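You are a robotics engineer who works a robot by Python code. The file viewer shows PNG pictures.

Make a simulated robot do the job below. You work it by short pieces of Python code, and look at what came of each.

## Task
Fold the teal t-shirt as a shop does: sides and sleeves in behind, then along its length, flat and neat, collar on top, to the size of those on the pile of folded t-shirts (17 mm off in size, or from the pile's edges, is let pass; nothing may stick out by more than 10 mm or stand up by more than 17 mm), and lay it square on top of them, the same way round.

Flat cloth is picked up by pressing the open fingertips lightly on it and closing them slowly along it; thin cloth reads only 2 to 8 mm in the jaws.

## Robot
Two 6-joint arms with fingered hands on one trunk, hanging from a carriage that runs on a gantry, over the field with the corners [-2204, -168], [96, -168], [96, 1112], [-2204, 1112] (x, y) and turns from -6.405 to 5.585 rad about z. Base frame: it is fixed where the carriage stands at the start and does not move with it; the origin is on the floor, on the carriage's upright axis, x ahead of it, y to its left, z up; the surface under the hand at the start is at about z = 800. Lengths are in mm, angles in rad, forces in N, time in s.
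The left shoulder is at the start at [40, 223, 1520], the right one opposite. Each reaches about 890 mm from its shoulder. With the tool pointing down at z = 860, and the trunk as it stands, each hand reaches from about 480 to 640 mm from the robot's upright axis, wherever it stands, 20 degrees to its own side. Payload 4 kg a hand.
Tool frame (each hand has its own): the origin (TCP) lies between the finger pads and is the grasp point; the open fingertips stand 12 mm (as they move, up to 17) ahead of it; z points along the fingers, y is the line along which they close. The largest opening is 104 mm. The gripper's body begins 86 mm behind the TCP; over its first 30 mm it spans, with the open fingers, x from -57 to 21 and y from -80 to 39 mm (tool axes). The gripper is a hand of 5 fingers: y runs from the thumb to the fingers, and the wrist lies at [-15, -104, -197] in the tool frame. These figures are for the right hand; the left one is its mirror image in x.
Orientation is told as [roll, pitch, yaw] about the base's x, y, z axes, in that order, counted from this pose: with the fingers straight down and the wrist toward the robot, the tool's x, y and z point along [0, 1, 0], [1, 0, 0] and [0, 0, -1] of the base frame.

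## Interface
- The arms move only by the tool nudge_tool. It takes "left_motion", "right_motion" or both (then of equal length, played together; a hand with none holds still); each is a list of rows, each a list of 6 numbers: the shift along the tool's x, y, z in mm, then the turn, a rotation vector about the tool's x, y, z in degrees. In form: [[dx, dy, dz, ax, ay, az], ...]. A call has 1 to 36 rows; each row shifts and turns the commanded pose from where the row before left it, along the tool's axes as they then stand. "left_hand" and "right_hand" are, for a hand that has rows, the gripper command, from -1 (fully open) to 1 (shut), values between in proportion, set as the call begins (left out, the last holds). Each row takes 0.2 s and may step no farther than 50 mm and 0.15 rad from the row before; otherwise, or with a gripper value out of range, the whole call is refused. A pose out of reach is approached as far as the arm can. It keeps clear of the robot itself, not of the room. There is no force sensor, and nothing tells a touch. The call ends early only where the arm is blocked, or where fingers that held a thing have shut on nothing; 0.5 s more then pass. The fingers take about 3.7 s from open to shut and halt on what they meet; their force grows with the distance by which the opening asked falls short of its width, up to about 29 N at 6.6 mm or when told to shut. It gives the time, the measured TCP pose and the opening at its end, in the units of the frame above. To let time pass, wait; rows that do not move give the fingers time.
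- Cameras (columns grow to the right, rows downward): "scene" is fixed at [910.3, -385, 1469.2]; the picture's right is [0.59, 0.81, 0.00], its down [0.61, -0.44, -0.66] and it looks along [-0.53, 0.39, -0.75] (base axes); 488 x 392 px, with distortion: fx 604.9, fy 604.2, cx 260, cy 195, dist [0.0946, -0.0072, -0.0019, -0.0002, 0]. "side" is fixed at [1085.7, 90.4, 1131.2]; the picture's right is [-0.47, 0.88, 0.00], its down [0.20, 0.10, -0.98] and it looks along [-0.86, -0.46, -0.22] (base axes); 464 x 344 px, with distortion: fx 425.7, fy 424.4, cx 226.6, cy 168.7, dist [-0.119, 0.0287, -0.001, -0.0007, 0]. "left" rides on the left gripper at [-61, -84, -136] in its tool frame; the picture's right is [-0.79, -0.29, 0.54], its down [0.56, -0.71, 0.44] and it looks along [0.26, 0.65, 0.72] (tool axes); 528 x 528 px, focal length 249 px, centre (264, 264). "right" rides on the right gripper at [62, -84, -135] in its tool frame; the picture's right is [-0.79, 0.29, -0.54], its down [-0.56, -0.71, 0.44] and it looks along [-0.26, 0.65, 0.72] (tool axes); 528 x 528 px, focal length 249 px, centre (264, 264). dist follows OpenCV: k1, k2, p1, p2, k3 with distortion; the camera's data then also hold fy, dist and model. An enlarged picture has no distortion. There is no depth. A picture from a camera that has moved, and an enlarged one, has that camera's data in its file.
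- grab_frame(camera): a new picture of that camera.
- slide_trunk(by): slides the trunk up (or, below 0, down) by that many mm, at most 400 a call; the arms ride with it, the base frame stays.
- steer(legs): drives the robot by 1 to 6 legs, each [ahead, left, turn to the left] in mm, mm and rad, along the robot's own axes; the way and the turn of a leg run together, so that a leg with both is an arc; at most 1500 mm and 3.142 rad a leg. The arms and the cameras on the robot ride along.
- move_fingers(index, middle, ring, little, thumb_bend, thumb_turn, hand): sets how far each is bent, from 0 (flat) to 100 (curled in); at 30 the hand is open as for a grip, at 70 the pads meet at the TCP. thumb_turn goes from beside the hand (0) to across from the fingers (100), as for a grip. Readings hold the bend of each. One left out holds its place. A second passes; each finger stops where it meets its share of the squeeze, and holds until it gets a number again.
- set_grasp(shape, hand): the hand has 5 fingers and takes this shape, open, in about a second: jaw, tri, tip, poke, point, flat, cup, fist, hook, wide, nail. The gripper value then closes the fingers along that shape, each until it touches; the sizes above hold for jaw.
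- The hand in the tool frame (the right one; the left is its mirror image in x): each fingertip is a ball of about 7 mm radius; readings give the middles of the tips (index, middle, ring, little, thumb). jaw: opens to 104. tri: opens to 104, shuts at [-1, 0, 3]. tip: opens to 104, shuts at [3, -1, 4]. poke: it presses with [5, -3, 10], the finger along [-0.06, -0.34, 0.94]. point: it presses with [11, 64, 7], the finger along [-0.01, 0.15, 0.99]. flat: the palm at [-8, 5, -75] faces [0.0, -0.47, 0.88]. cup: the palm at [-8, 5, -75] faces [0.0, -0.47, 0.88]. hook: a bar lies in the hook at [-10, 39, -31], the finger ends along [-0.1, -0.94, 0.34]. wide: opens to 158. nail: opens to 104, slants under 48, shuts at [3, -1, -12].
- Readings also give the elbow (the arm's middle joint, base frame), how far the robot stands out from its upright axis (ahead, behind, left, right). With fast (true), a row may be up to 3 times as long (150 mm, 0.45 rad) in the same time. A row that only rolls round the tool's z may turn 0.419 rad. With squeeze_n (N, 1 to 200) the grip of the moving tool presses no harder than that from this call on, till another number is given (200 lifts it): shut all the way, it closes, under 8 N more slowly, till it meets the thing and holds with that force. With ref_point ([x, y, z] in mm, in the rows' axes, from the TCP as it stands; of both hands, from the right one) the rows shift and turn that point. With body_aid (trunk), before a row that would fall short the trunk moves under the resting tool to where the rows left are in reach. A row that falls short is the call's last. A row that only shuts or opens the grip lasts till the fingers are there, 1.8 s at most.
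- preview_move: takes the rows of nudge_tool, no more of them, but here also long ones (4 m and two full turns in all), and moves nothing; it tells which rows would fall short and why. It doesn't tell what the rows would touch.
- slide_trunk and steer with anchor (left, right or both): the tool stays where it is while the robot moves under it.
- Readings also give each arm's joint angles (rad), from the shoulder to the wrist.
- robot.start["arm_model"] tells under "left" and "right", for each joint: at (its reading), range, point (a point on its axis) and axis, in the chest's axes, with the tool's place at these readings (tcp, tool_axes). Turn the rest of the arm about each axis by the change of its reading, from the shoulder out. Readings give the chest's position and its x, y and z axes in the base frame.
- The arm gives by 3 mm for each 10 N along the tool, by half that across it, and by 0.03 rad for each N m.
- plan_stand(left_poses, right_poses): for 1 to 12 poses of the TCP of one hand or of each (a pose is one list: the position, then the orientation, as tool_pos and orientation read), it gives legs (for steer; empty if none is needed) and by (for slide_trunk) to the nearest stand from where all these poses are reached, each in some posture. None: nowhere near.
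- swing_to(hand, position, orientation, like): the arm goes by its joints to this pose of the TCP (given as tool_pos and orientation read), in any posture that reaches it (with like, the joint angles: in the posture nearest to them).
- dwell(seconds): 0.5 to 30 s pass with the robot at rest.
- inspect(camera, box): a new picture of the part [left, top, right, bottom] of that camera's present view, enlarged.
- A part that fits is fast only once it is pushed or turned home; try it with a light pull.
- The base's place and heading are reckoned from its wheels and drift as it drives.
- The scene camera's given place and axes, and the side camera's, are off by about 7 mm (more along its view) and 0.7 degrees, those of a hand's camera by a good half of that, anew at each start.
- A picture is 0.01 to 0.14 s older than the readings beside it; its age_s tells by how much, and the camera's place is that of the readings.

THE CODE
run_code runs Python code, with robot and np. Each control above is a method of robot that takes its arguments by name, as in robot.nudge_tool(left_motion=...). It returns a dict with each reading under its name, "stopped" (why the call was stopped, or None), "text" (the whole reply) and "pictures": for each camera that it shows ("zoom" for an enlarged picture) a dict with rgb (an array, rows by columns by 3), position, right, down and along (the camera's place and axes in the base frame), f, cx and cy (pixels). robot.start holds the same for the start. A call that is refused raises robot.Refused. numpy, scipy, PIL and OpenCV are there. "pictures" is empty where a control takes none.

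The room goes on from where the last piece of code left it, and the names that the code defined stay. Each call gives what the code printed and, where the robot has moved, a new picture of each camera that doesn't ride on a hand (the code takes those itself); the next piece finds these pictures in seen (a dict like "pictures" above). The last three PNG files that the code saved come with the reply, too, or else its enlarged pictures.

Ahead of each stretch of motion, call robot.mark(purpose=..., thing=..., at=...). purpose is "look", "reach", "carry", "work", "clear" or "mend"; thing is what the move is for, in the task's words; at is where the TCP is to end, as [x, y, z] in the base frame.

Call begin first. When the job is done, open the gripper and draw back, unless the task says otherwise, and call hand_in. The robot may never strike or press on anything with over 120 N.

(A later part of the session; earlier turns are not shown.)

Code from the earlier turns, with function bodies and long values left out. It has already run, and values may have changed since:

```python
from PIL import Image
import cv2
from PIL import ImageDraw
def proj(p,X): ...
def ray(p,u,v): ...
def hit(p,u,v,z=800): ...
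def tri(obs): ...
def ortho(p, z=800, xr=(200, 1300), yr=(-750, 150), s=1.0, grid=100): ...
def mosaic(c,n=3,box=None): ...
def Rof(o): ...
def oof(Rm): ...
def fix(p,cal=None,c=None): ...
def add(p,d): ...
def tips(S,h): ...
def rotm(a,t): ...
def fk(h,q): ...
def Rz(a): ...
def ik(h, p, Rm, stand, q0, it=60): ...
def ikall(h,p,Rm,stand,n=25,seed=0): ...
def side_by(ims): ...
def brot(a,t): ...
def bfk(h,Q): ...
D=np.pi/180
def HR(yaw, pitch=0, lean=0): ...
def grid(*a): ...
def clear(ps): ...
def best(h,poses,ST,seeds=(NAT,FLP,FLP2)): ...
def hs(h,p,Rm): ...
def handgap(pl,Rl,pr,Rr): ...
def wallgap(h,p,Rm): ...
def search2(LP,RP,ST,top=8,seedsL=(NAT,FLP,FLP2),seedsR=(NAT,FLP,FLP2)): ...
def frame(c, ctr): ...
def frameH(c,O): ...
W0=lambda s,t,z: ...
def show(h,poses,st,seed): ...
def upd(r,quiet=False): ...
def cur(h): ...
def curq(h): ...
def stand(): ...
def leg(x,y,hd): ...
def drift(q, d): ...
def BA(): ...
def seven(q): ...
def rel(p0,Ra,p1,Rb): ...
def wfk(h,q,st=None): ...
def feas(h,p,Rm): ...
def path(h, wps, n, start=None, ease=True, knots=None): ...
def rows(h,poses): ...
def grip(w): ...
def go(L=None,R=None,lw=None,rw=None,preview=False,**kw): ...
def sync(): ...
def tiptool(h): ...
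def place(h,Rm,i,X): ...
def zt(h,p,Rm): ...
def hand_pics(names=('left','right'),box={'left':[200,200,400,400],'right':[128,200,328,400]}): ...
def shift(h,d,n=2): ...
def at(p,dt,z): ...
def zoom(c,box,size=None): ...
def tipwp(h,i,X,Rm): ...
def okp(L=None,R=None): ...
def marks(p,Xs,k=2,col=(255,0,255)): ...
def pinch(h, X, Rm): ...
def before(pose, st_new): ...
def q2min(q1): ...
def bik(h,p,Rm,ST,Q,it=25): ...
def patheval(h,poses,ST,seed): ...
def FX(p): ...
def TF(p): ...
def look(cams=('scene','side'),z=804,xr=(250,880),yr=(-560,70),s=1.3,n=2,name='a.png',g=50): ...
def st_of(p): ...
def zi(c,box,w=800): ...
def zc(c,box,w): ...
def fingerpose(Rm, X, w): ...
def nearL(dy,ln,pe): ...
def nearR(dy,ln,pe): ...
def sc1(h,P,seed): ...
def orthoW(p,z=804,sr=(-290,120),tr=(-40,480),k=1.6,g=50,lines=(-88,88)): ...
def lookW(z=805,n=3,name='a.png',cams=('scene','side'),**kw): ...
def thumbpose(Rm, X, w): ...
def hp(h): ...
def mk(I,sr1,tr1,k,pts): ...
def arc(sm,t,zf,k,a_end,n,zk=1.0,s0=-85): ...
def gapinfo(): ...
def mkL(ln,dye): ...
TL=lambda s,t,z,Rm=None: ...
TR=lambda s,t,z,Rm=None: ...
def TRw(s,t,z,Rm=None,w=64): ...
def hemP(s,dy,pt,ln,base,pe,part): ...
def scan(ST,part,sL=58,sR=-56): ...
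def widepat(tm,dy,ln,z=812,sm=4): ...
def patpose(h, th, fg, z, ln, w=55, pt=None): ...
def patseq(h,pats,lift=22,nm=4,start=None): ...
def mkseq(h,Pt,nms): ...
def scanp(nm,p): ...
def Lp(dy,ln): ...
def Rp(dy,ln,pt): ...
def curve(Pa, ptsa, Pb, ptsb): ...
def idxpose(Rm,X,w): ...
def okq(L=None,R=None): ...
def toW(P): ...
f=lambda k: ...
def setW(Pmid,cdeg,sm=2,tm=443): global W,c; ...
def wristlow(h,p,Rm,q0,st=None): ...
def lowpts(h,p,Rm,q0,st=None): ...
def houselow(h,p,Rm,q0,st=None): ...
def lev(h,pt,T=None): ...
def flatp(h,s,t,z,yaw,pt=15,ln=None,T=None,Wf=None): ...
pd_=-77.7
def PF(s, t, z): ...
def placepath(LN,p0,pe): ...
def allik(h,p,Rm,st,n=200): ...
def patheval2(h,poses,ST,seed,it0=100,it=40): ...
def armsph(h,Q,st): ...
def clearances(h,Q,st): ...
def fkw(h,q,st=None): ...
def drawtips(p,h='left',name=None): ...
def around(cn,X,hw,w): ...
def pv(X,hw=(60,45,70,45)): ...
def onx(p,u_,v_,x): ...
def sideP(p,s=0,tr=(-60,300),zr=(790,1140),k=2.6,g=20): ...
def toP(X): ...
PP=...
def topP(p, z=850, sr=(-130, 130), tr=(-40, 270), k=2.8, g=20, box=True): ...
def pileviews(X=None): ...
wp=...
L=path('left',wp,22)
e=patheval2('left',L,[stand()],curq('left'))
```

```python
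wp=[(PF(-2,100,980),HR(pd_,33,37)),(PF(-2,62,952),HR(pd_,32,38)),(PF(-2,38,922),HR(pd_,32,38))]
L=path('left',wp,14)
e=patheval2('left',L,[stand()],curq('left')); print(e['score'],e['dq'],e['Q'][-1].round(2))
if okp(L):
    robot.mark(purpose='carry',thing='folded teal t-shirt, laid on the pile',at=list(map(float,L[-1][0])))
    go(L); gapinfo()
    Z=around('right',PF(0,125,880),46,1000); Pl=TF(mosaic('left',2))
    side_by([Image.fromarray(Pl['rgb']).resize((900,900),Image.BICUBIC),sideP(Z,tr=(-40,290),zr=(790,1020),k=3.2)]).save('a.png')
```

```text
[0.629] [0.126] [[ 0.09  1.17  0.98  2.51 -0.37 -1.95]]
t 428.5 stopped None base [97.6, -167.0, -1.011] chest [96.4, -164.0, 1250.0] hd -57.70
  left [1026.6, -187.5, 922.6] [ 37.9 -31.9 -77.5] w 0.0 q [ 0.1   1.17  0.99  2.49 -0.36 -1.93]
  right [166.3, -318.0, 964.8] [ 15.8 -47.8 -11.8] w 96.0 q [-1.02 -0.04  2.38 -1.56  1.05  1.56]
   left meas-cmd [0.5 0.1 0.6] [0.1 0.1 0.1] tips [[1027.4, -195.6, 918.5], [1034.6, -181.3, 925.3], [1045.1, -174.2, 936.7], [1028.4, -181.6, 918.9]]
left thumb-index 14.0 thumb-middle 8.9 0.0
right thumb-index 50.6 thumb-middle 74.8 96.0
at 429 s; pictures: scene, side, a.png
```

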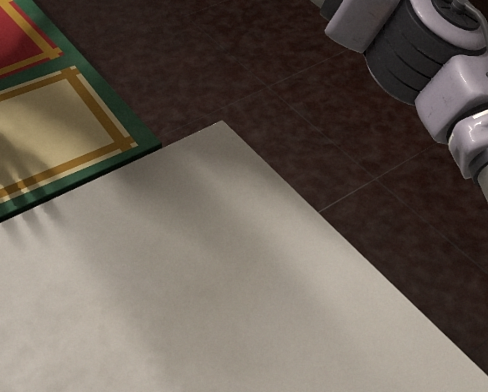

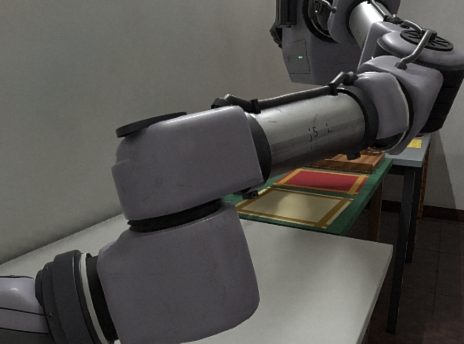

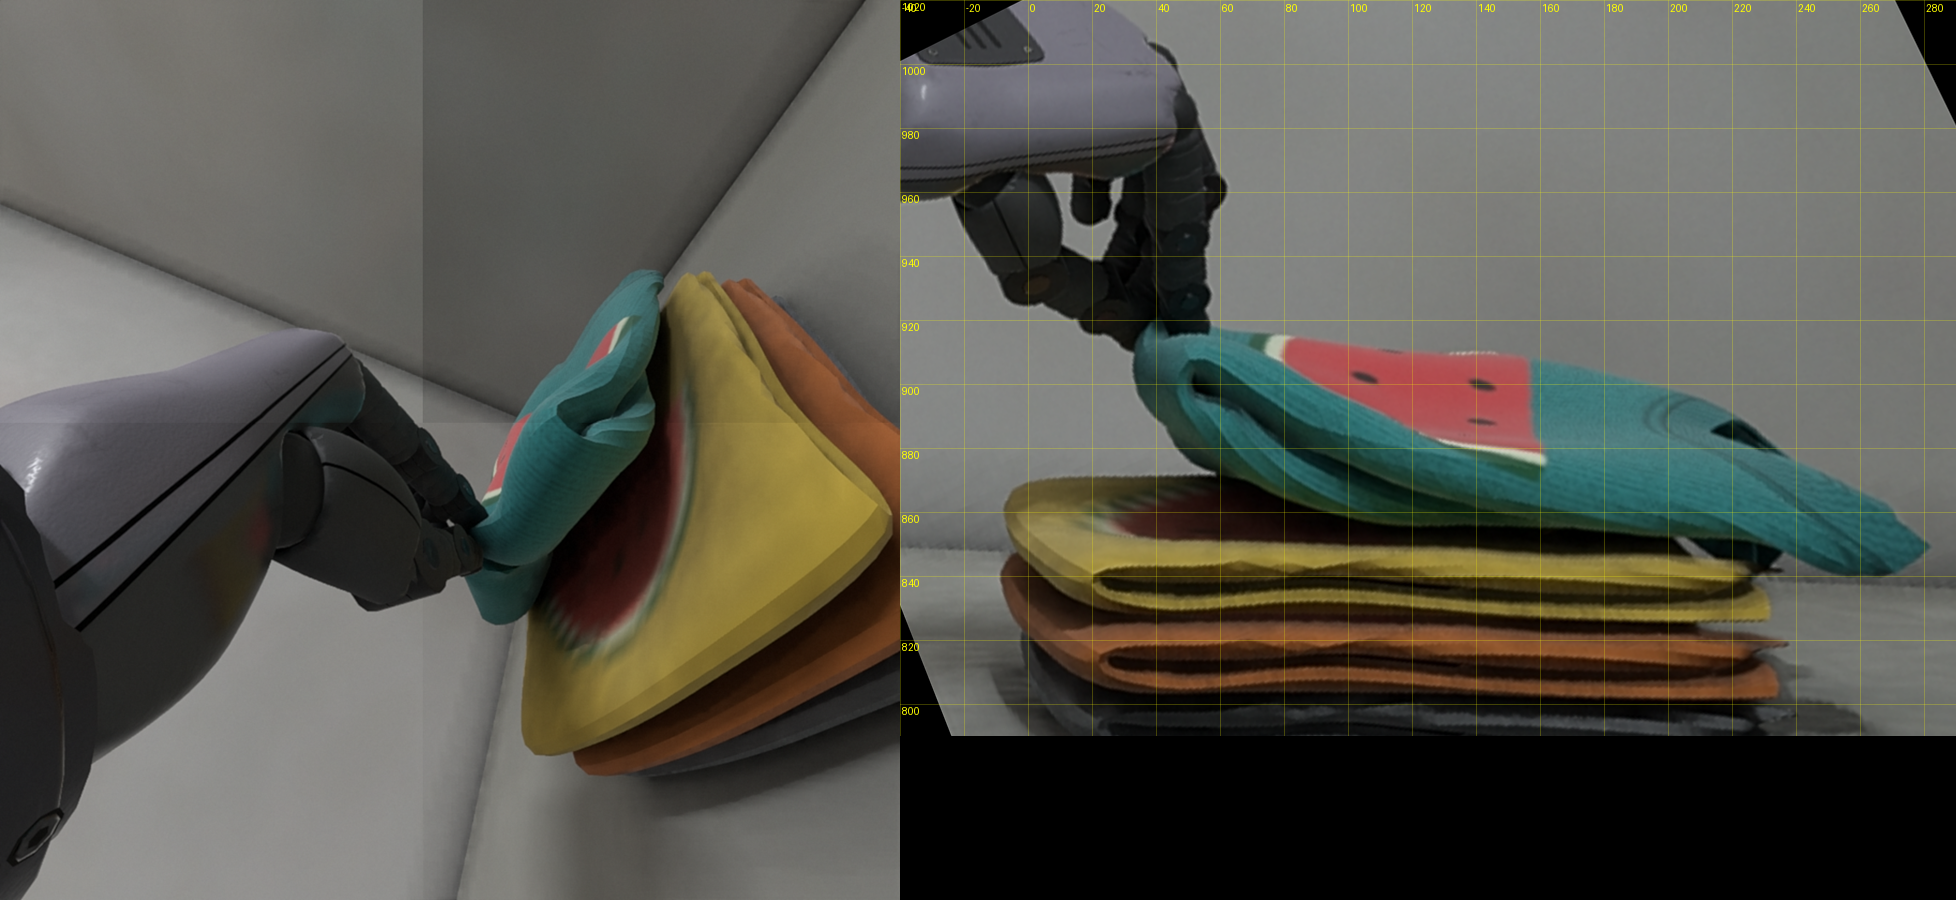

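```python
Zl=zc('left',[260,140,460,380],900); Zr=around('right',PF(0,140,880),40,1100)
side_by([Image.fromarray(Zl['rgb']),Image.fromarray(Zr['rgb'])]).save('a.png'); print(toP(Zl['position']),Zl['rgb'].shape)
def endP(p,t=100,sr=(-130,130),zr=(800,960),k=4,g=20):
    ss=np.arange(sr[1],sr[0],-1/k); zs=np.arange(zr[1],zr[0],-1/k); S_,Zz=np.meshgrid(ss,zs)
    O=PF(0,t,0); e_=PF(1,t,0)-O
    uv=proj(p,O+S_[...,None]*e_+Zz[...,None]*np.array([0,0,1.])).astype(np.float32)
    I=Image.fromarray(cv2.remap(np.ascontiguousarray(p['rgb']),uv[...,0]-0.5,uv[...,1]-0.5,cv2.INTER_CUBIC)); d=ImageDraw.Draw(I,'RGBA')
    for s in range(int(np.ceil(sr[0]/g)*g),sr[1]+1,g):
        q=(sr[1]-s)*k; d.line([(q,0),(q,I.height)],fill=(255,255,0,60)); d.text((q+2,2),str(s),fill=(255,255,0,255))
    for z in range(int(np.ceil(zr[0]/g)*g),zr[1]+1,g):
        r_=(zr[1]-z)*k; d.line([(0,r_),(I.width,r_)],fill=(255,255,0,60)); d.text((2,r_+1),str(z),fill=(255,255,0,255))
    return I
side_by([endP(Pl,45),topP(Pl,858)]).save('b.png')
```

```text
[-134.946  -72.279  941.875] (900, 900, 3)
at 429 s; pictures: a.png, b.png
```

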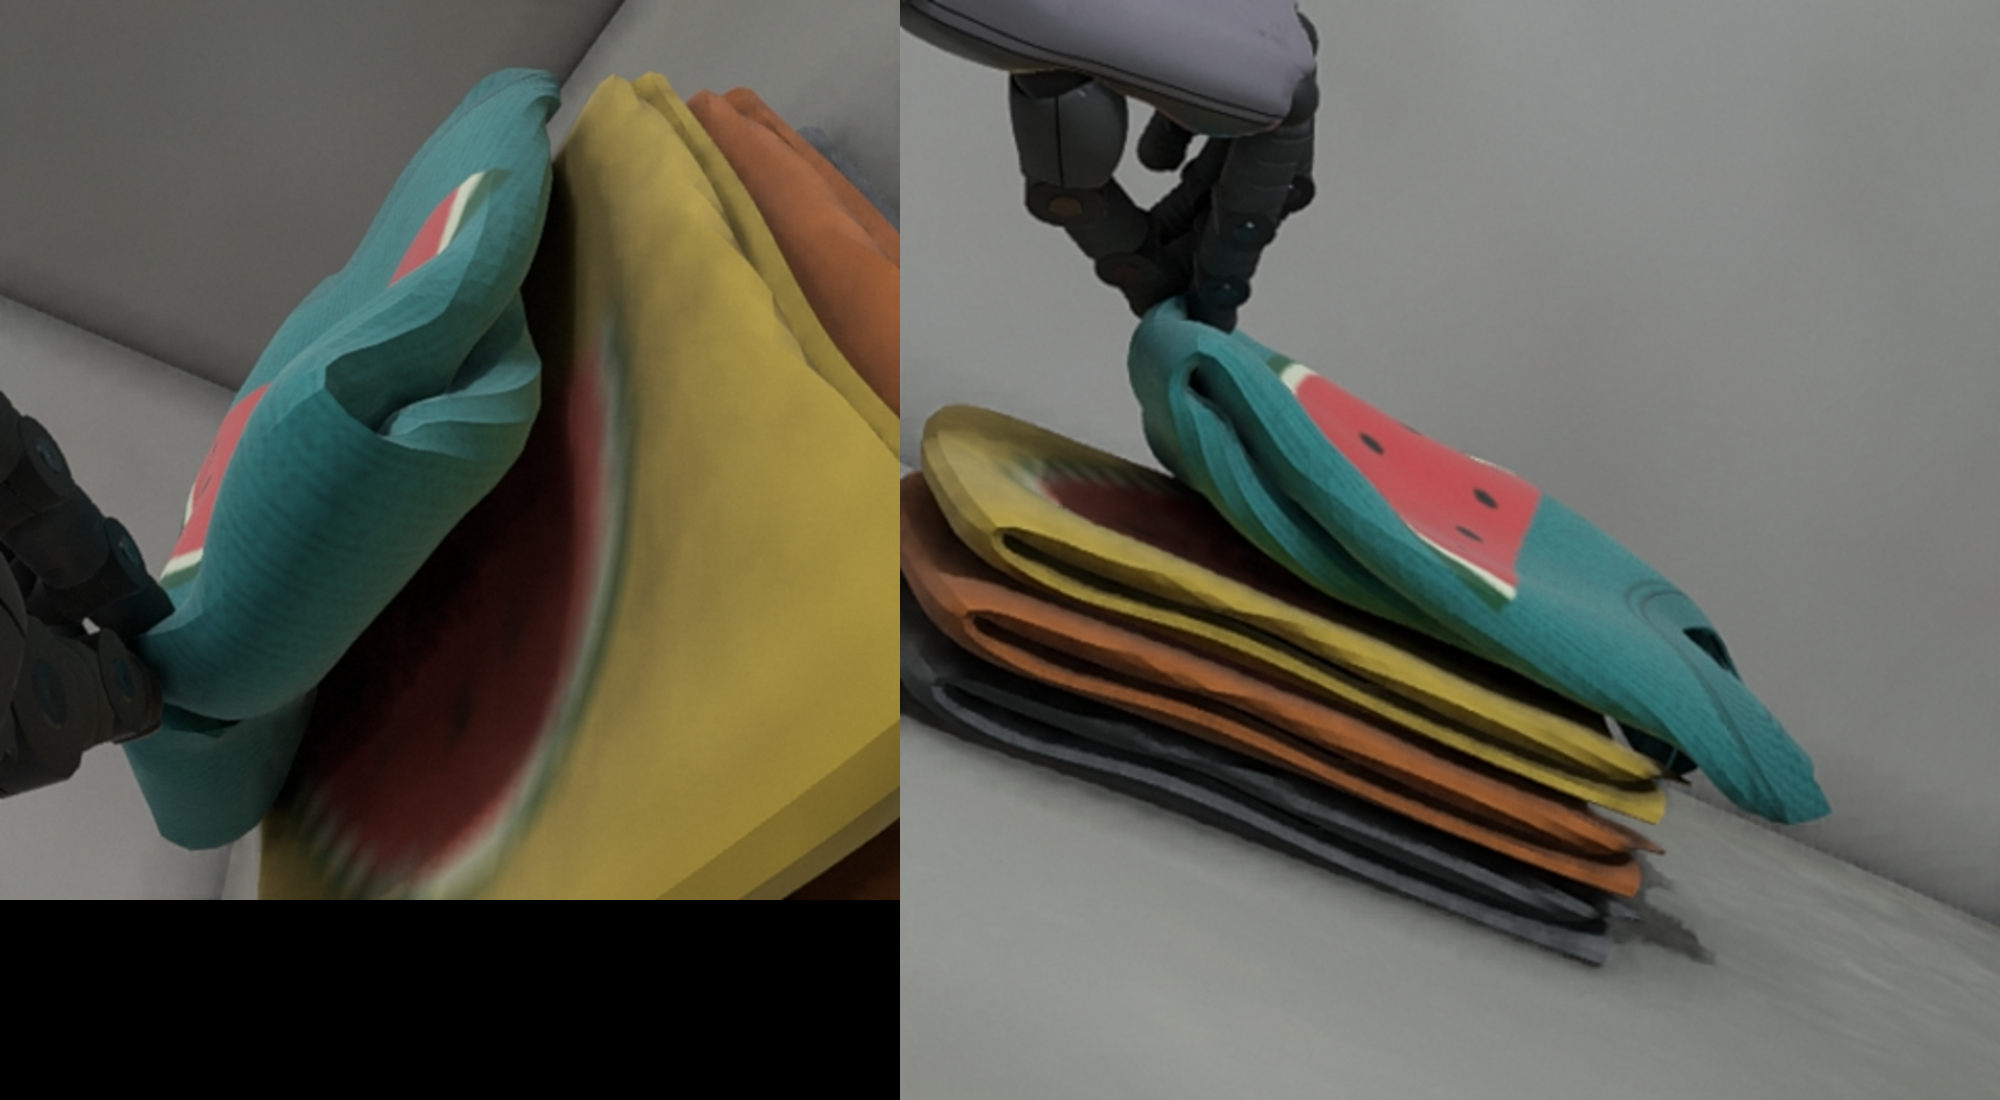

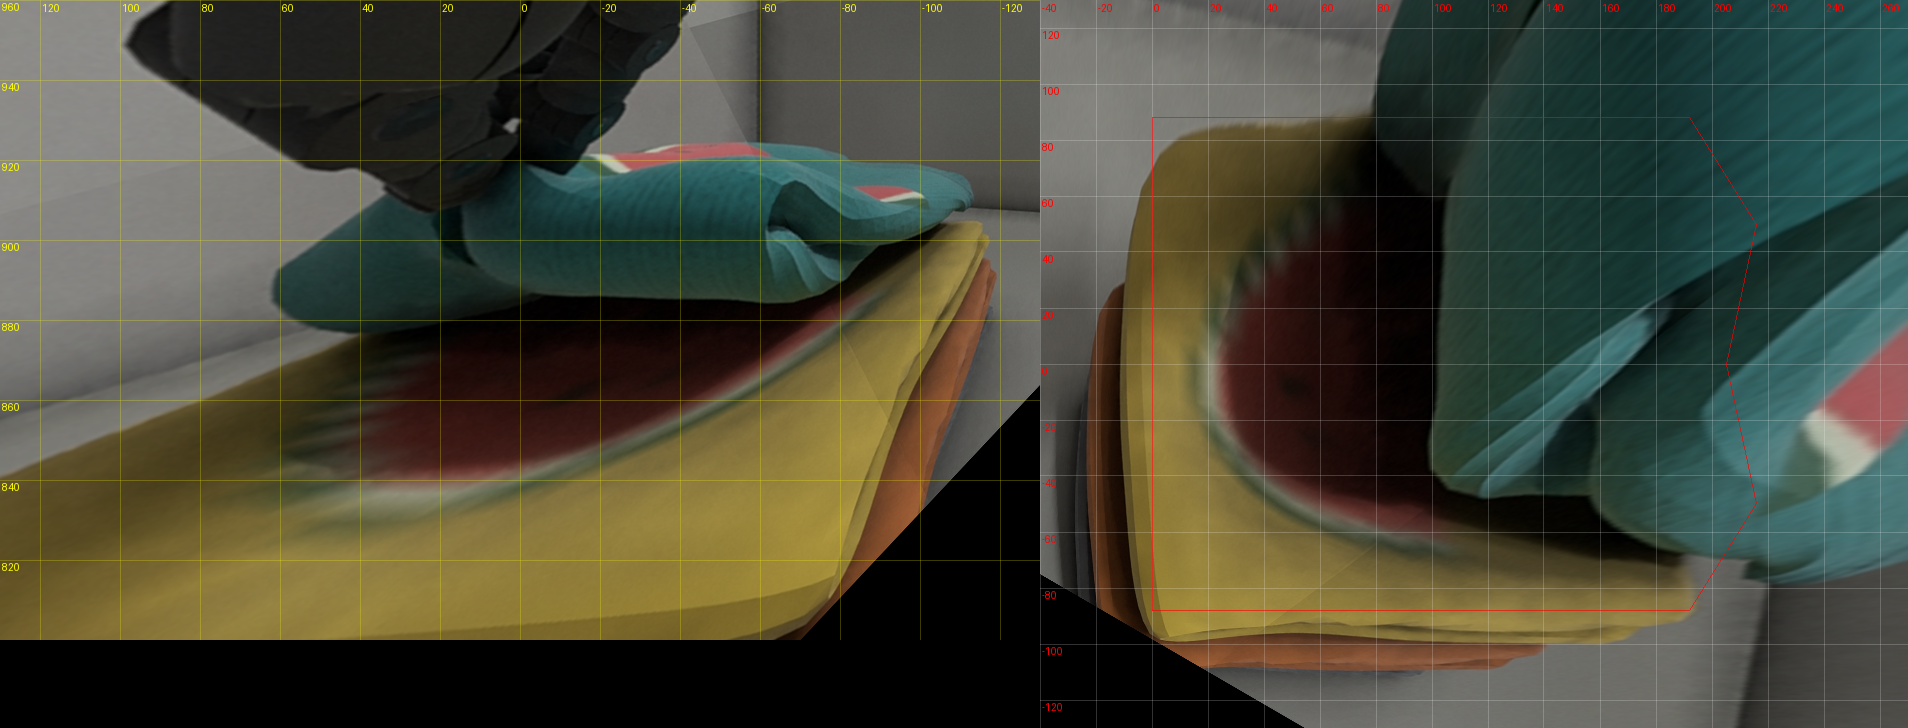

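```python
wp=[(PF(-2,28,895),HR(pd_,30,36)),(PF(-2,16,877),HR(pd_,28,34.5)),(PF(-2,-1,871),HR(pd_,27,33))]
L=path('left',wp,12)
e=patheval2('left',L,[stand()],curq('left')); print(e['score'],e['dq'],e['Q'][-1].round(2)); print(houselow('left',*L[-1],e['Q'][-1,0]))
if okp(L):
    robot.mark(purpose='carry',thing='folded teal t-shirt, laid on the pile',at=list(map(float,L[-1][0])))
    go(L); gapinfo()
    Z=around('right',PF(0,110,870),40,1000); Pl=TF(mosaic('left',2))
    sideP(Z,tr=(-50,270),zr=(790,960),k=5).save('a.png')
    side_by([Image.fromarray(Pl['rgb']).resize((900,900),Image.BICUBIC),endP(Pl,10,k=3.8)]).save('b.png')
```

```text
[1.001] [0.024] [[ 0.17  1.12  0.78  2.37 -0.58 -1.94]]
([([882.0, 30.0], 879), ([895.0, -33.0], 1047)], array([ 0.17,  1.12,  0.78,  2.37, -0.58, -1.94]), array([1107., 1075.]))
t 431.5 stopped None base [97.6, -167.0, -1.011] chest [97.5, -164.9, 1250.0] hd -57.71
  left [1020.7, -152.8, 877.5] [ 33.3 -27.6 -77.7] w 0.0 q [ 0.17  1.12  0.8   2.39 -0.56 -1.94]
  right [167.8, -319.2, 964.8] [ 15.7 -47.8 -11.8] w 96.0 q [-1.02 -0.04  2.38 -1.56  1.05  1.56]
   left meas-cmd [ 2.9 -3.4  6.5] [-0.5 -0.4  0.1] tips [[1021.2, -164.2, 873.7], [1029.7, -148.3, 879.8], [1040.9, -141.1, 890.7], [1021.0, -149.7, 874.3]]
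left thumb-index 14.5 thumb-middle 10.4 0.0
right thumb-index 50.6 thumb-middle 74.8 96.0
at 432 s; pictures: scene, side, a.png, b.png
```

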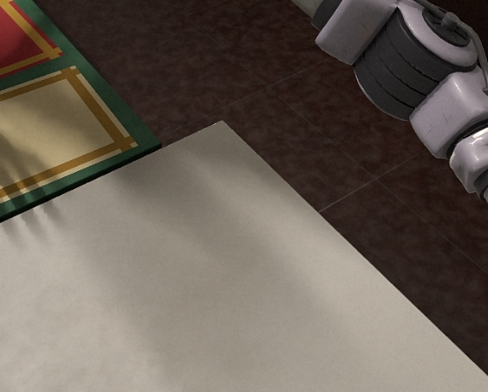

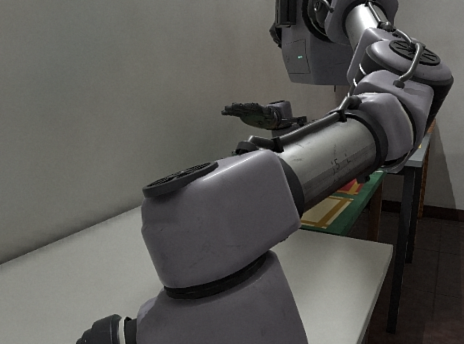

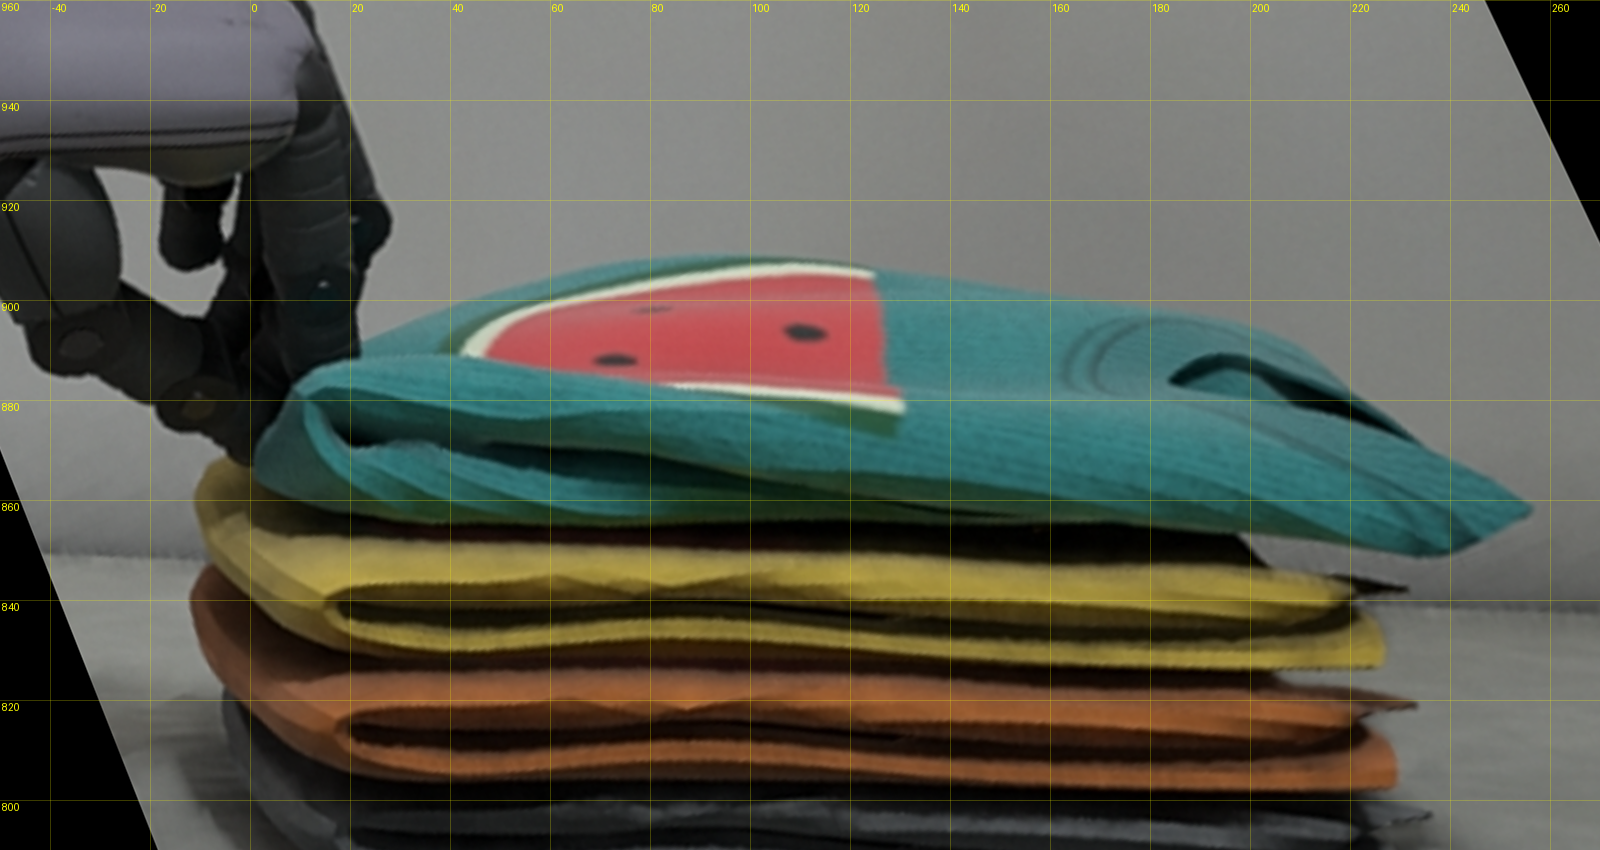

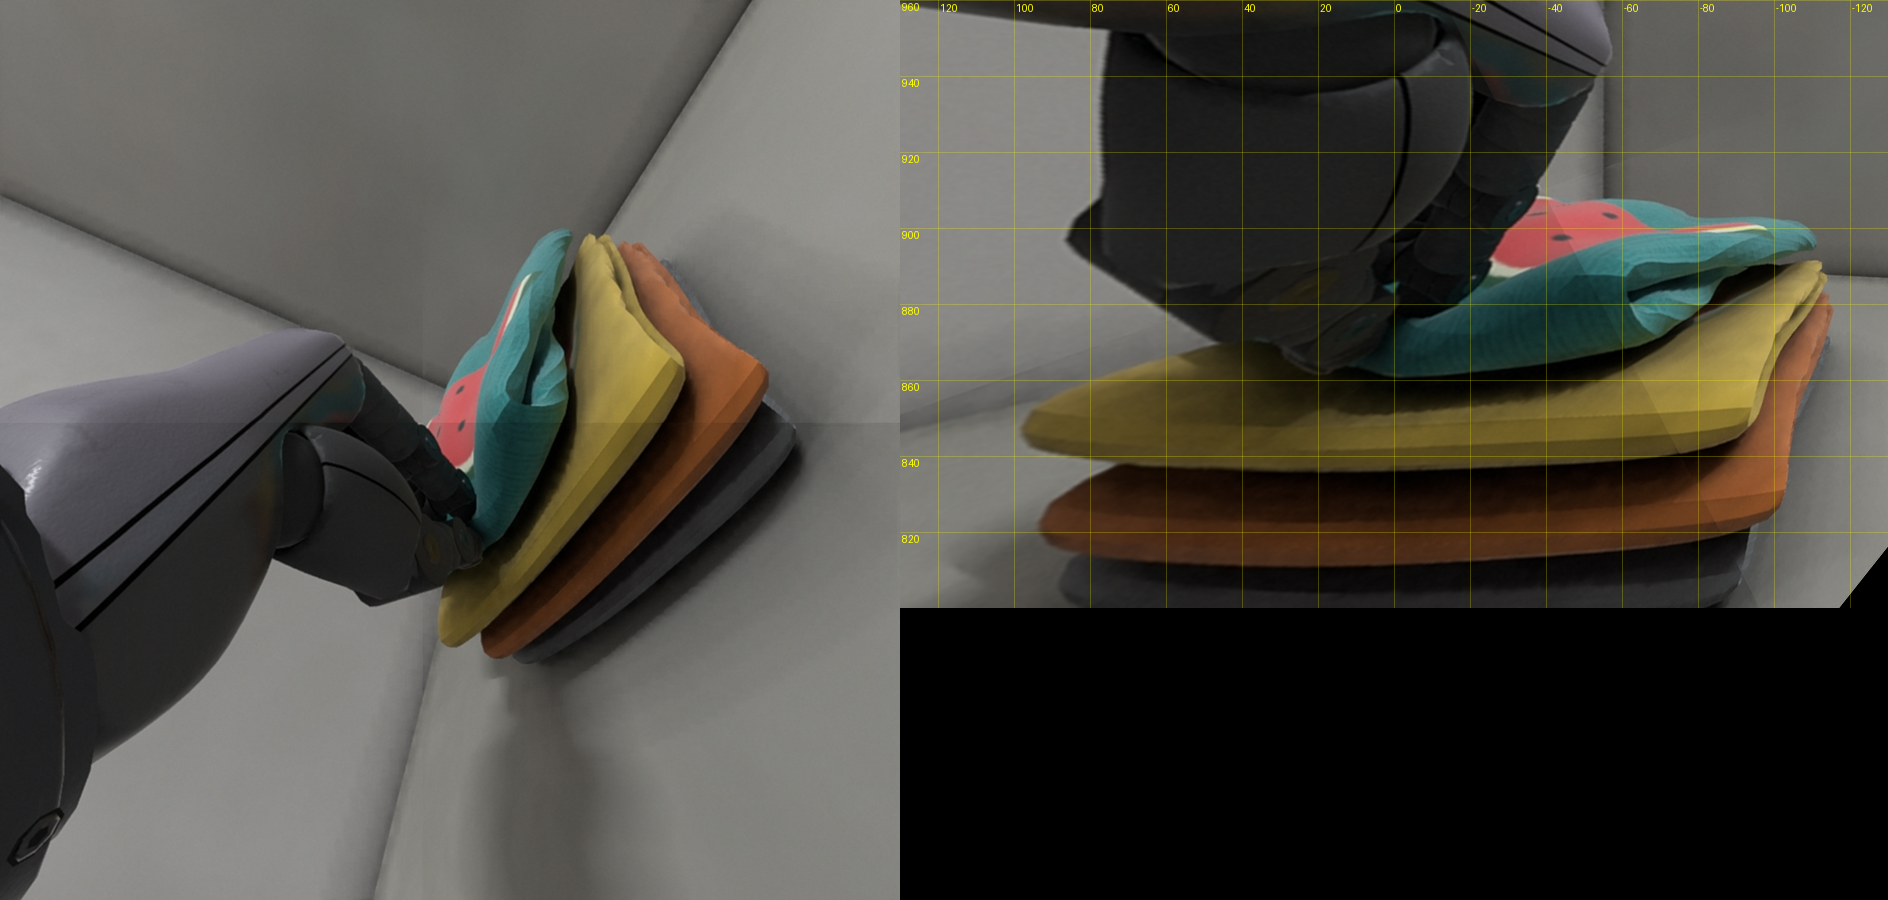

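```python
L=path('left',[(PF(-1,2,881),HR(pd_,27,33))],3)
robot.mark(purpose='carry',thing='folded teal t-shirt, laid on the pile',at=list(map(float,L[-1][0])))
go(L); gapinfo()
Z=around('right',PF(-20,100,835),42,1500); im=Image.fromarray(Z['rgb']); d=ImageDraw.Draw(im)
for P in PP[:6]:
    u_,v_=proj(Z,P); d.ellipse([u_-4,v_-4,u_+4,v_+4],fill='blue')
im.crop((0,250,1500,1200)).save('a.png')
Pl=TF(mosaic('left',2))
side_by([topP(Pl,850),endP(Pl,10,k=3.8)]).save('b.png')
```

```text
t 432.7 stopped None base [97.6, -167.0, -1.011] chest [96.5, -164.1, 1249.9] hd -57.70
  left [1019.8, -152.0, 881.4] [ 33.2 -27.  -77.6] w 0.0 q [ 0.15  1.14  0.83  2.37 -0.54 -1.9 ]
  right [166.5, -318.1, 965.0] [ 15.8 -47.8 -11.8] w 96.0 q [-1.02 -0.04  2.38 -1.56  1.05  1.56]
   left meas-cmd [0.4 0.2 0.4] [ 0.  -0.1  0.2] tips [[1020.3, -163.3, 877.5], [1028.8, -147.5, 883.7], [1040.1, -140.4, 894.6], [1020.1, -148.9, 878.3]]
left thumb-index 14.5 thumb-middle 10.4 0.0
right thumb-index 50.6 thumb-middle 74.8 96.0
at 433 s; pictures: scene, side, a.png, b.png
```

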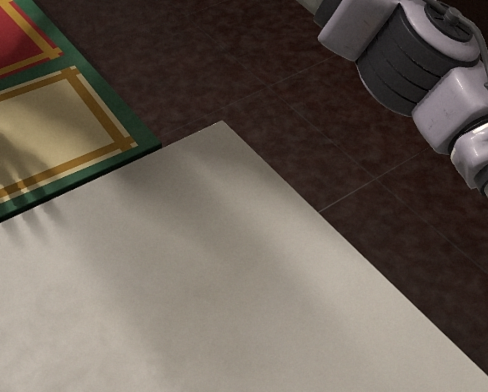

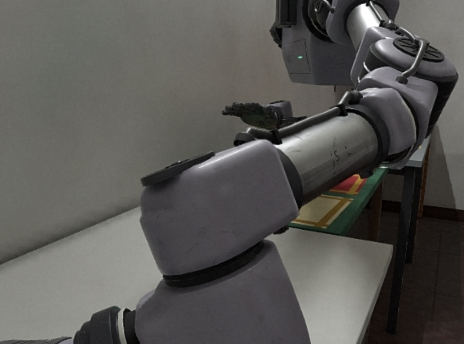

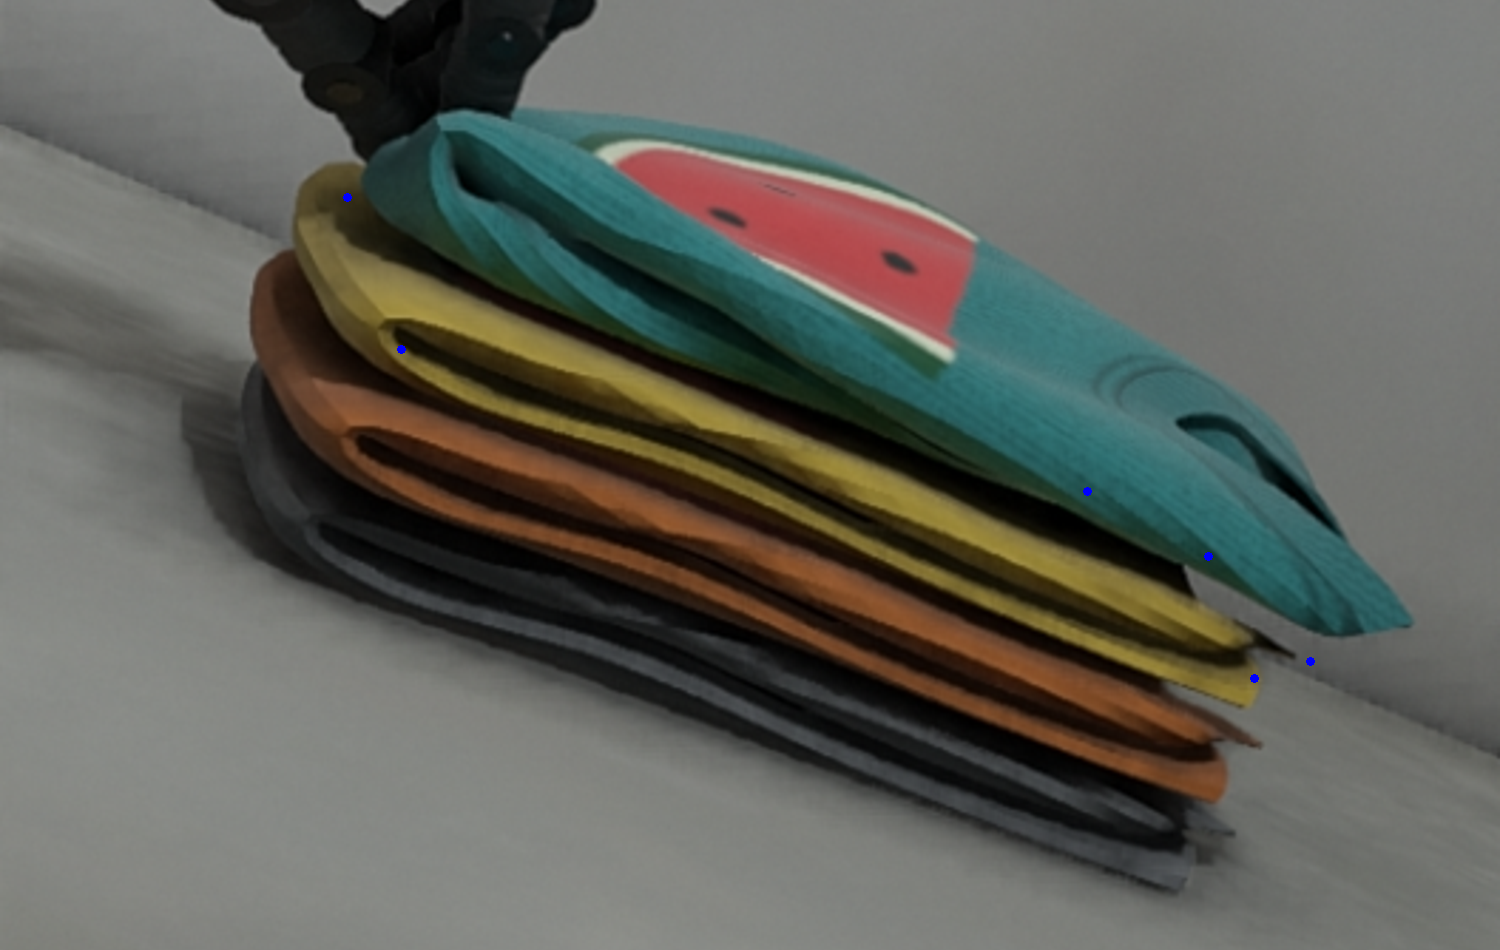

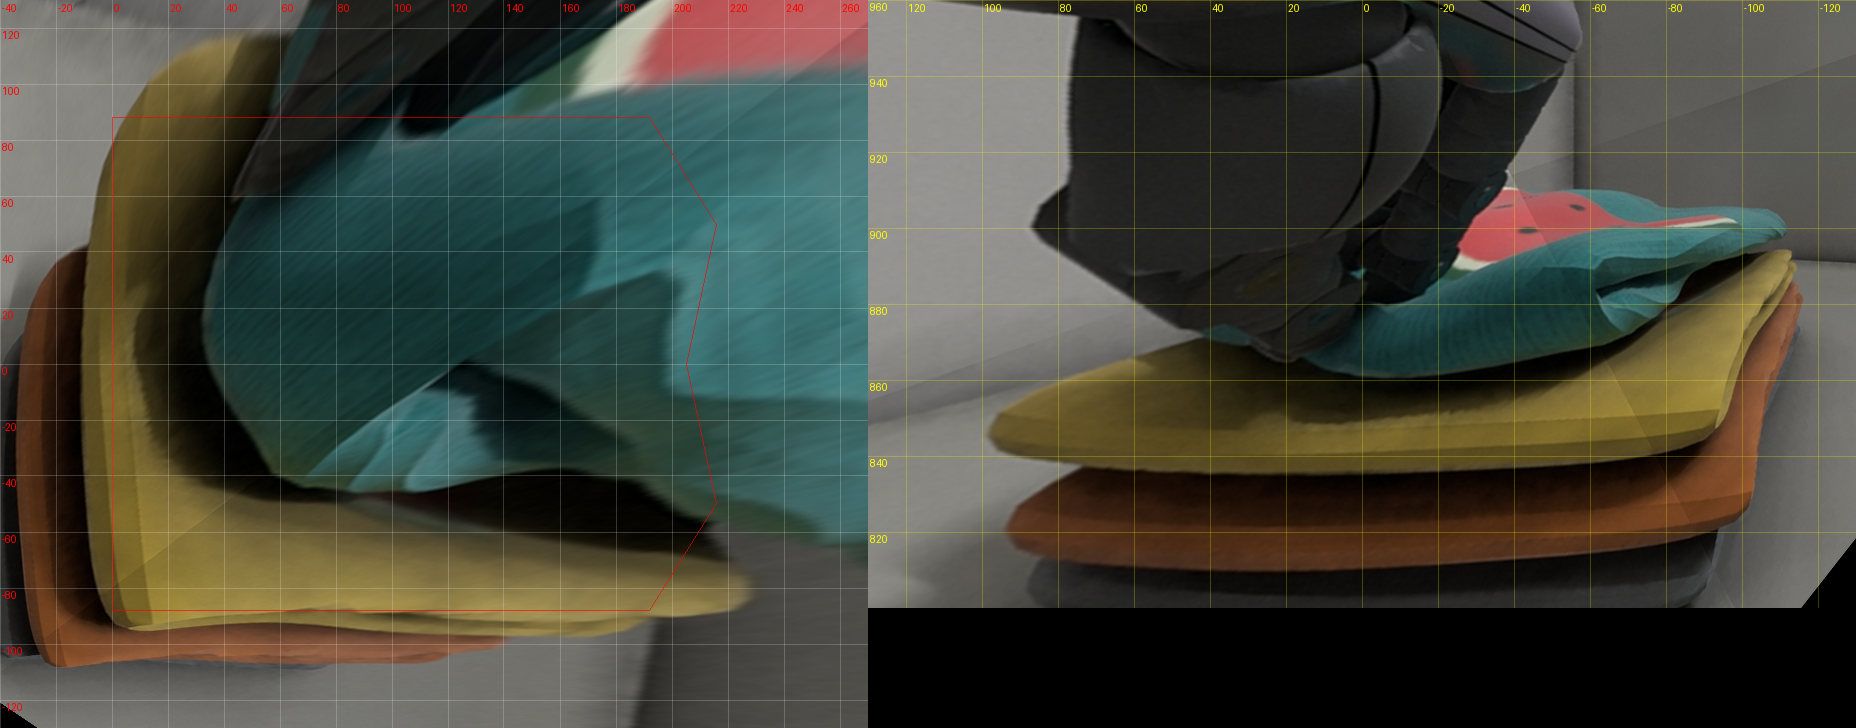

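```python
Zl=zc('left',[290,120,390,220],800); Zr=around('right',PF(-60,215,860),14,800)
Zl2=zc('left',[270,180,420,330],800); Zr2=around('right',PF(-70,10,865),14,800)
side_by([Image.fromarray(Zl['rgb']),Image.fromarray(Zr['rgb'])]).save('a.png')
side_by([Image.fromarray(Zl2['rgb']),Image.fromarray(Zr2['rgb'])]).save('b.png')
```

```text
at 433 s; pictures: a.png, b.png
```

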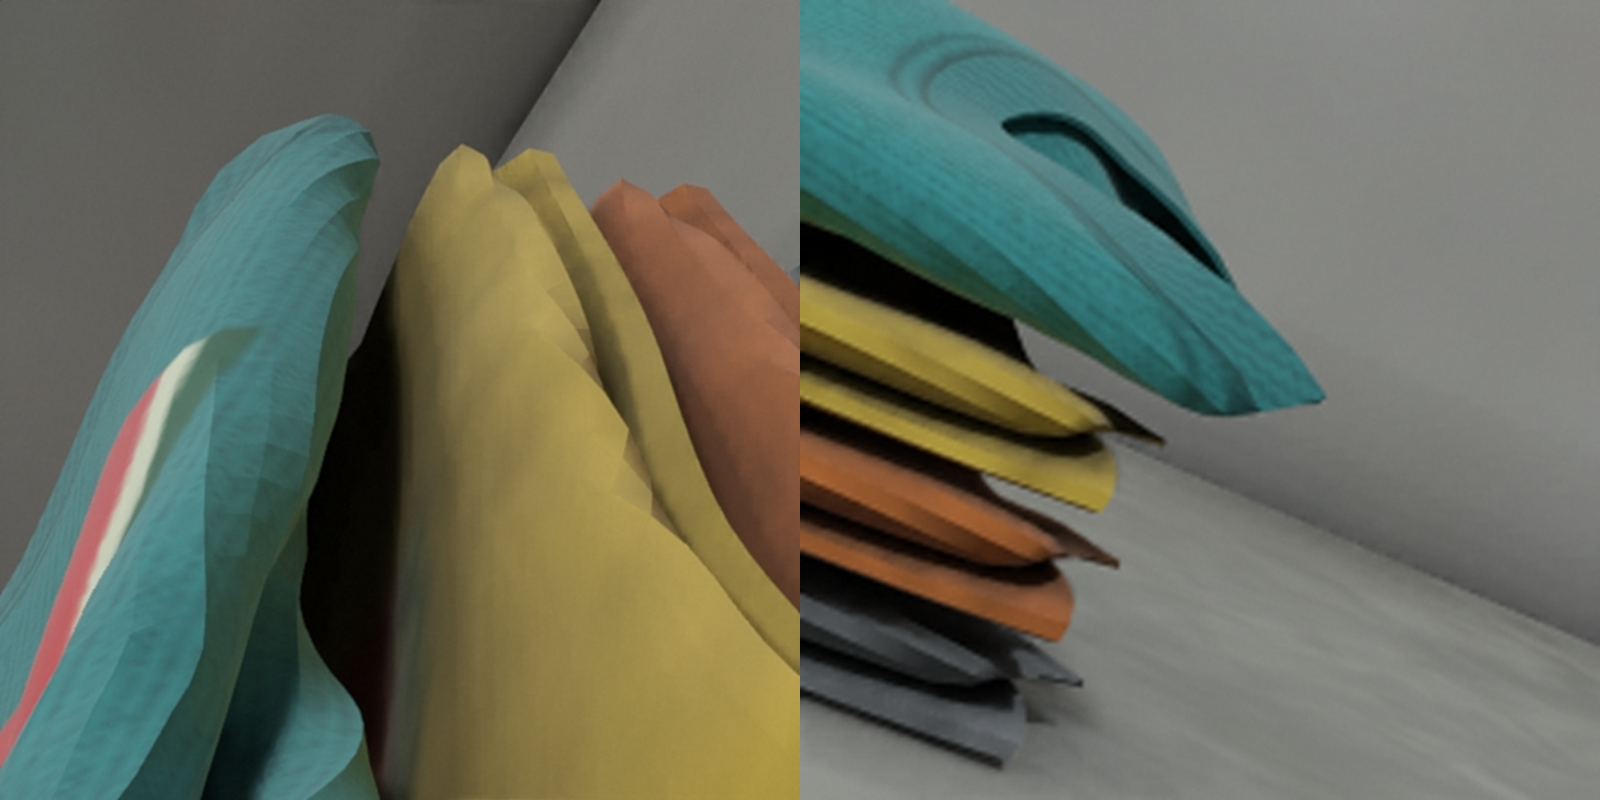

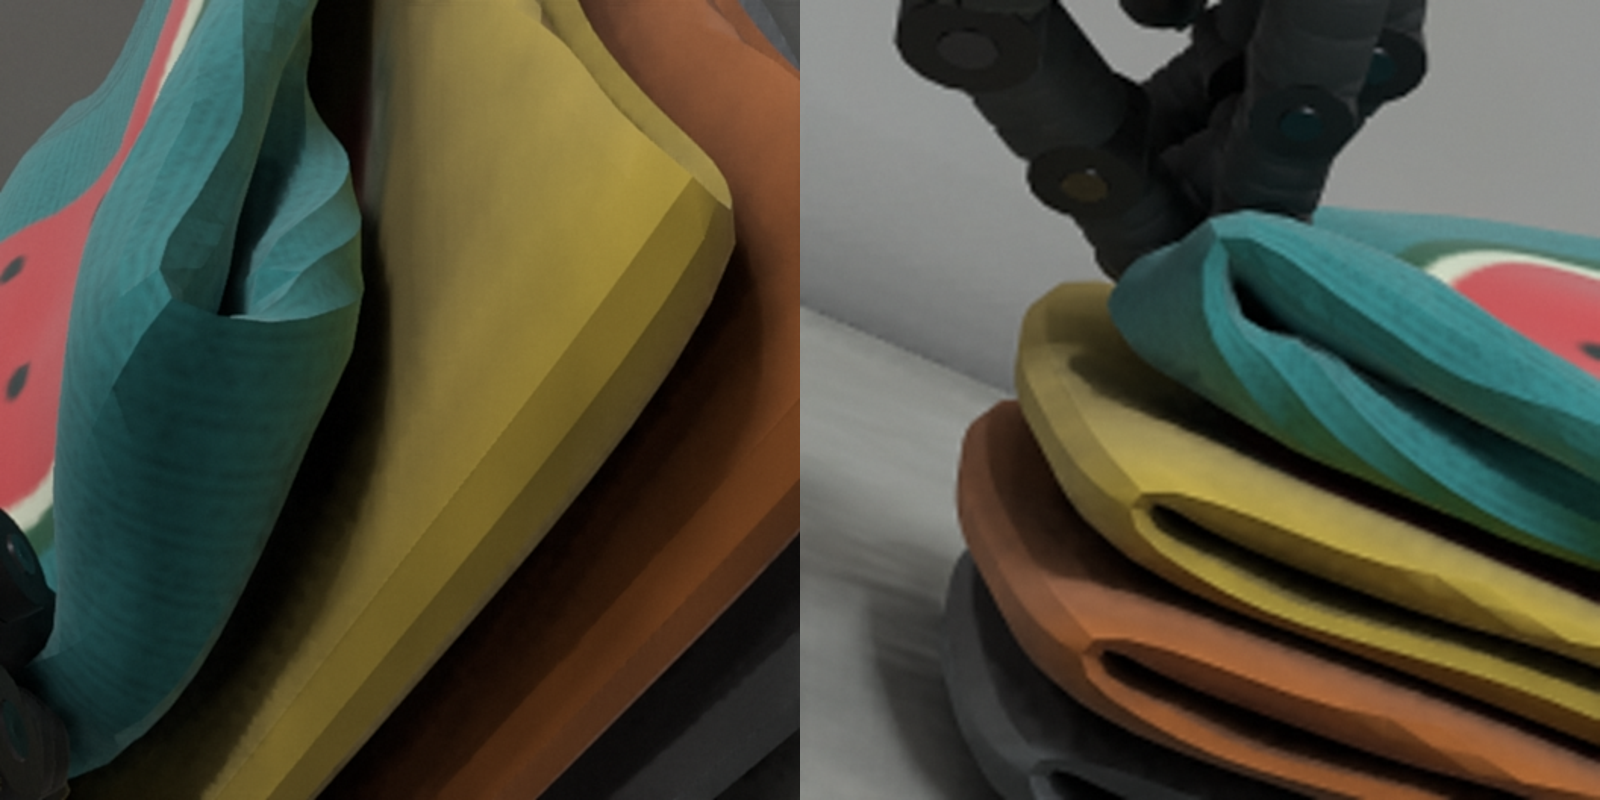

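```python
def T2(nm,a,b):
    X,e=tri([a,b])[:2]; print(nm,toP(X).round(1),e)
T2('teal shoulder',(Zl,374,148),(Zr,1240-800,412))
T2('pile shoulder',(Zl,464,146),(Zr,1106-800,422))
T2('teal fold corner',(Zl2,170,295),(Zr2,1218-800,238))
T2('pile fold corner',(Zl2,730,208),(Zr2,1132-800,506))
```

```text
teal shoulder [-83.6 213.  863.1] [0.7 0.7]
pile shoulder [-91.4 190.9 855.8] [0. 0.]
teal fold corner [-65.4   2.5 890.8] [0.5 0.5]
pile fold corner [-95.    2.8 852.6] [0.8 0.8]
at 433 s; pictures: none, as the robot has not moved
```

```python
ZP=865
st=stand()
for hd in (-57.7,-50,-42):
  print('hd',hd)
  for yaw in (-60,-45,-30,-15,0,12):
    row=[]
    for (s_,t_) in ((0,30),(0,110),(0,185),(70,30),(70,185),(-60,30),(-60,185)):
        p=flatp('left',s_,t_,880,yaw,18,Wf=PF)
        e=patheval2('left',[p],[[st[0],st[1],hd*D,1250]],[0.3,1.0,0.9,1.8,-0.6,-1.6]); 
        row.append('%5.2f'%e['score'][0])
    print('  yaw',yaw,' '.join(row),e['Q'][0,0].round(2))
```

```text
hd -57.7
  yaw -60 -1.00 -1.00 -1.00 -1.00 -1.00  1.15  1.33 [ 0.36  0.91  0.94  1.55 -0.79 -0.84]
  yaw -45  0.99  1.14  1.20 -1.00 -1.00  0.11  1.49 [ 0.14  0.85  1.28  0.96 -0.55 -0.05]
  yaw -30  0.68  1.39  1.68  0.88 -1.00  0.01  2.07 [ 0.14  0.7   1.35  0.32 -0.62  0.55]
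  yaw -15  1.53  2.12  2.18  1.35  0.83  1.49  2.58 [ 0.23  0.55  1.31 -0.09 -0.79  0.89]
  yaw 0  2.59  2.69  2.27  2.14 -1.00  2.71  2.76 [ 0.38  0.41  1.16 -0.41 -0.94  1.13]
  yaw 12  3.07  2.69  1.64  2.48 -1.00  3.18  2.59 [ 0.54  0.32  0.94 -0.62 -1.03  1.34]
hd -50
  yaw -60 -1.00 -1.00 -1.00 -1.00 -1.00  1.47  1.06 [ 0.67  0.69  0.74  1.31 -0.9  -0.94]
  yaw -45  1.32  1.37  0.78 -1.00 -1.00  1.01  1.86 [ 0.41  0.63  1.15  0.87 -0.71 -0.27]
  yaw -30  1.45  1.80  1.75  1.12 -1.00  1.57  2.29 [ 0.37  0.49  1.24  0.31 -0.69  0.27]
  yaw -15  2.12  2.27  2.01  1.65 -1.00  2.40  2.45 [ 0.43  0.35  1.17 -0.17 -0.76  0.69]
  yaw 0  2.66  2.42  1.64  2.12 -1.00  2.93  2.39 [ 0.55  0.23  0.98 -0.54 -0.85  1.06]
  yaw 12  2.81  2.22 -1.00  1.94 -1.00  3.08  2.05 [ 0.7   0.17  0.72 -0.78 -0.93  1.36]
hd -42
  yaw -60 -1.00 -1.00 -1.00 -1.00 -1.00  1.43 -1.00 [ 0.96  0.5   0.42  1.17 -0.92 -1.13]
  yaw -45  1.42  0.97 -1.00 -1.00 -1.00  1.75  1.87 [ 0.64  0.43  0.96  0.78 -0.76 -0.45]
  yaw -30  1.87  1.91  1.30  0.59 -1.00  2.17  2.29 [ 0.56  0.3   1.07  0.26 -0.69  0.08]
  yaw -15  2.32  2.17  1.42  1.62 -1.00  2.66  2.16 [ 0.59  0.17  0.99 -0.25 -0.68  0.58]
  yaw 0  2.47  1.97 -1.00  1.68 -1.00  2.76  1.89 [ 0.7   0.08  0.75 -0.7  -0.74  1.08]
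  yaw 12  2.42  1.46 -1.00  0.88 -1.00  2.79  1.08 [ 0.89  0.03  0.36 -1.   -0.79  1.51]
at 433 s; pictures: none, as the robot has not moved
```

```python
def camview(P,Rm,pts):
    cam=P+Rm@np.array([-61,-84,-136.]); vt=(pts-cam)@Rm
    al=vt@[0.26,0.65,0.72]; return cam,np.stack([264+249*(vt@[-0.79,-0.29,0.54])/al,264+249*(vt@[0.56,-0.71,0.44])/al],1)
cor=np.array([PF(s,t,880) for s,t in ((-95,-15),(95,-15),(95,240),(-95,240))])
res=[]
for yaw in (-75,-60,-45,-30,-15):
 for pt in (-10,0,10,20):
  for ln in (0,10,20,30):
   for s_ in (-60,-20,20,60):
    for t_ in (-20,20,60,100):
     for z in (990,1040):
        Rm=HR(yaw,pt,ln); P=PF(s_,t_,z); cam,uv=camview(P,Rm,cor)
        ins=(uv>12).all() and (uv<516).all(); free=((uv[:,0]>305)|(uv[:,1]>385)).all()
        if ins and free:
            v=cam-PF(0,110,880); res.append((np.degrees(np.arcsin(v[2]/np.linalg.norm(v))),yaw,pt,ln,s_,t_,z))
res.sort(reverse=True); k=0
for r_ in res:
    el,yaw,pt,ln,s_,t_,z=r_
    e=patheval2('left',[(PF(s_,t_,z),HR(yaw,pt,ln))],[stand()],[0.3,0.9,1.1,1.0,-0.7,-0.6],it0=60)
    if e['score'][0]>0.9:
        print(np.round(r_),'%.2f'%e['score'][0],e['Q'][0,0].round(2)); k+=1
        if k>7: break
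```

```text
[  60.  -30.    0.   20.  -20.  100. 1040.] 1.79 [ 0.96  0.71  0.89  0.1  -1.29 -0.11]
[  59.  -30.  -10.   30.  -20.   20. 1040.] 1.80 [ 0.85  0.8   1.    0.1  -1.46 -0.23]
[  58.  -30.   10.   10.  -20.   60. 1040.] 1.75 [ 0.54  1.    1.27  0.55 -1.16  0.18]
[  57.  -45.   10.   10.  -20.   60. 1040.] 1.50 [ 0.52  1.08  1.23  0.86 -1.08 -0.13]
[  52.  -45.    0.   30.  -20.   20. 1040.] 1.59 [ 0.46  1.04  1.35  0.51 -1.23 -0.16]
[  49.  -45.   10.   20.  -60.   60. 1040.] 1.25 [ 0.24  1.16  1.54  0.66 -1.05  0.18]
[  47.  -30.   10.   30.  -60.  100. 1040.] 2.64 [ 0.62  0.71  1.33 -0.05 -1.3   0.11]
[  47.  -30.   10.   30.  -60.   60. 1040.] 2.21 [ 0.46  0.85  1.47  0.09 -1.33  0.2 ]
at 433 s; pictures: none, as the robot has not moved
```

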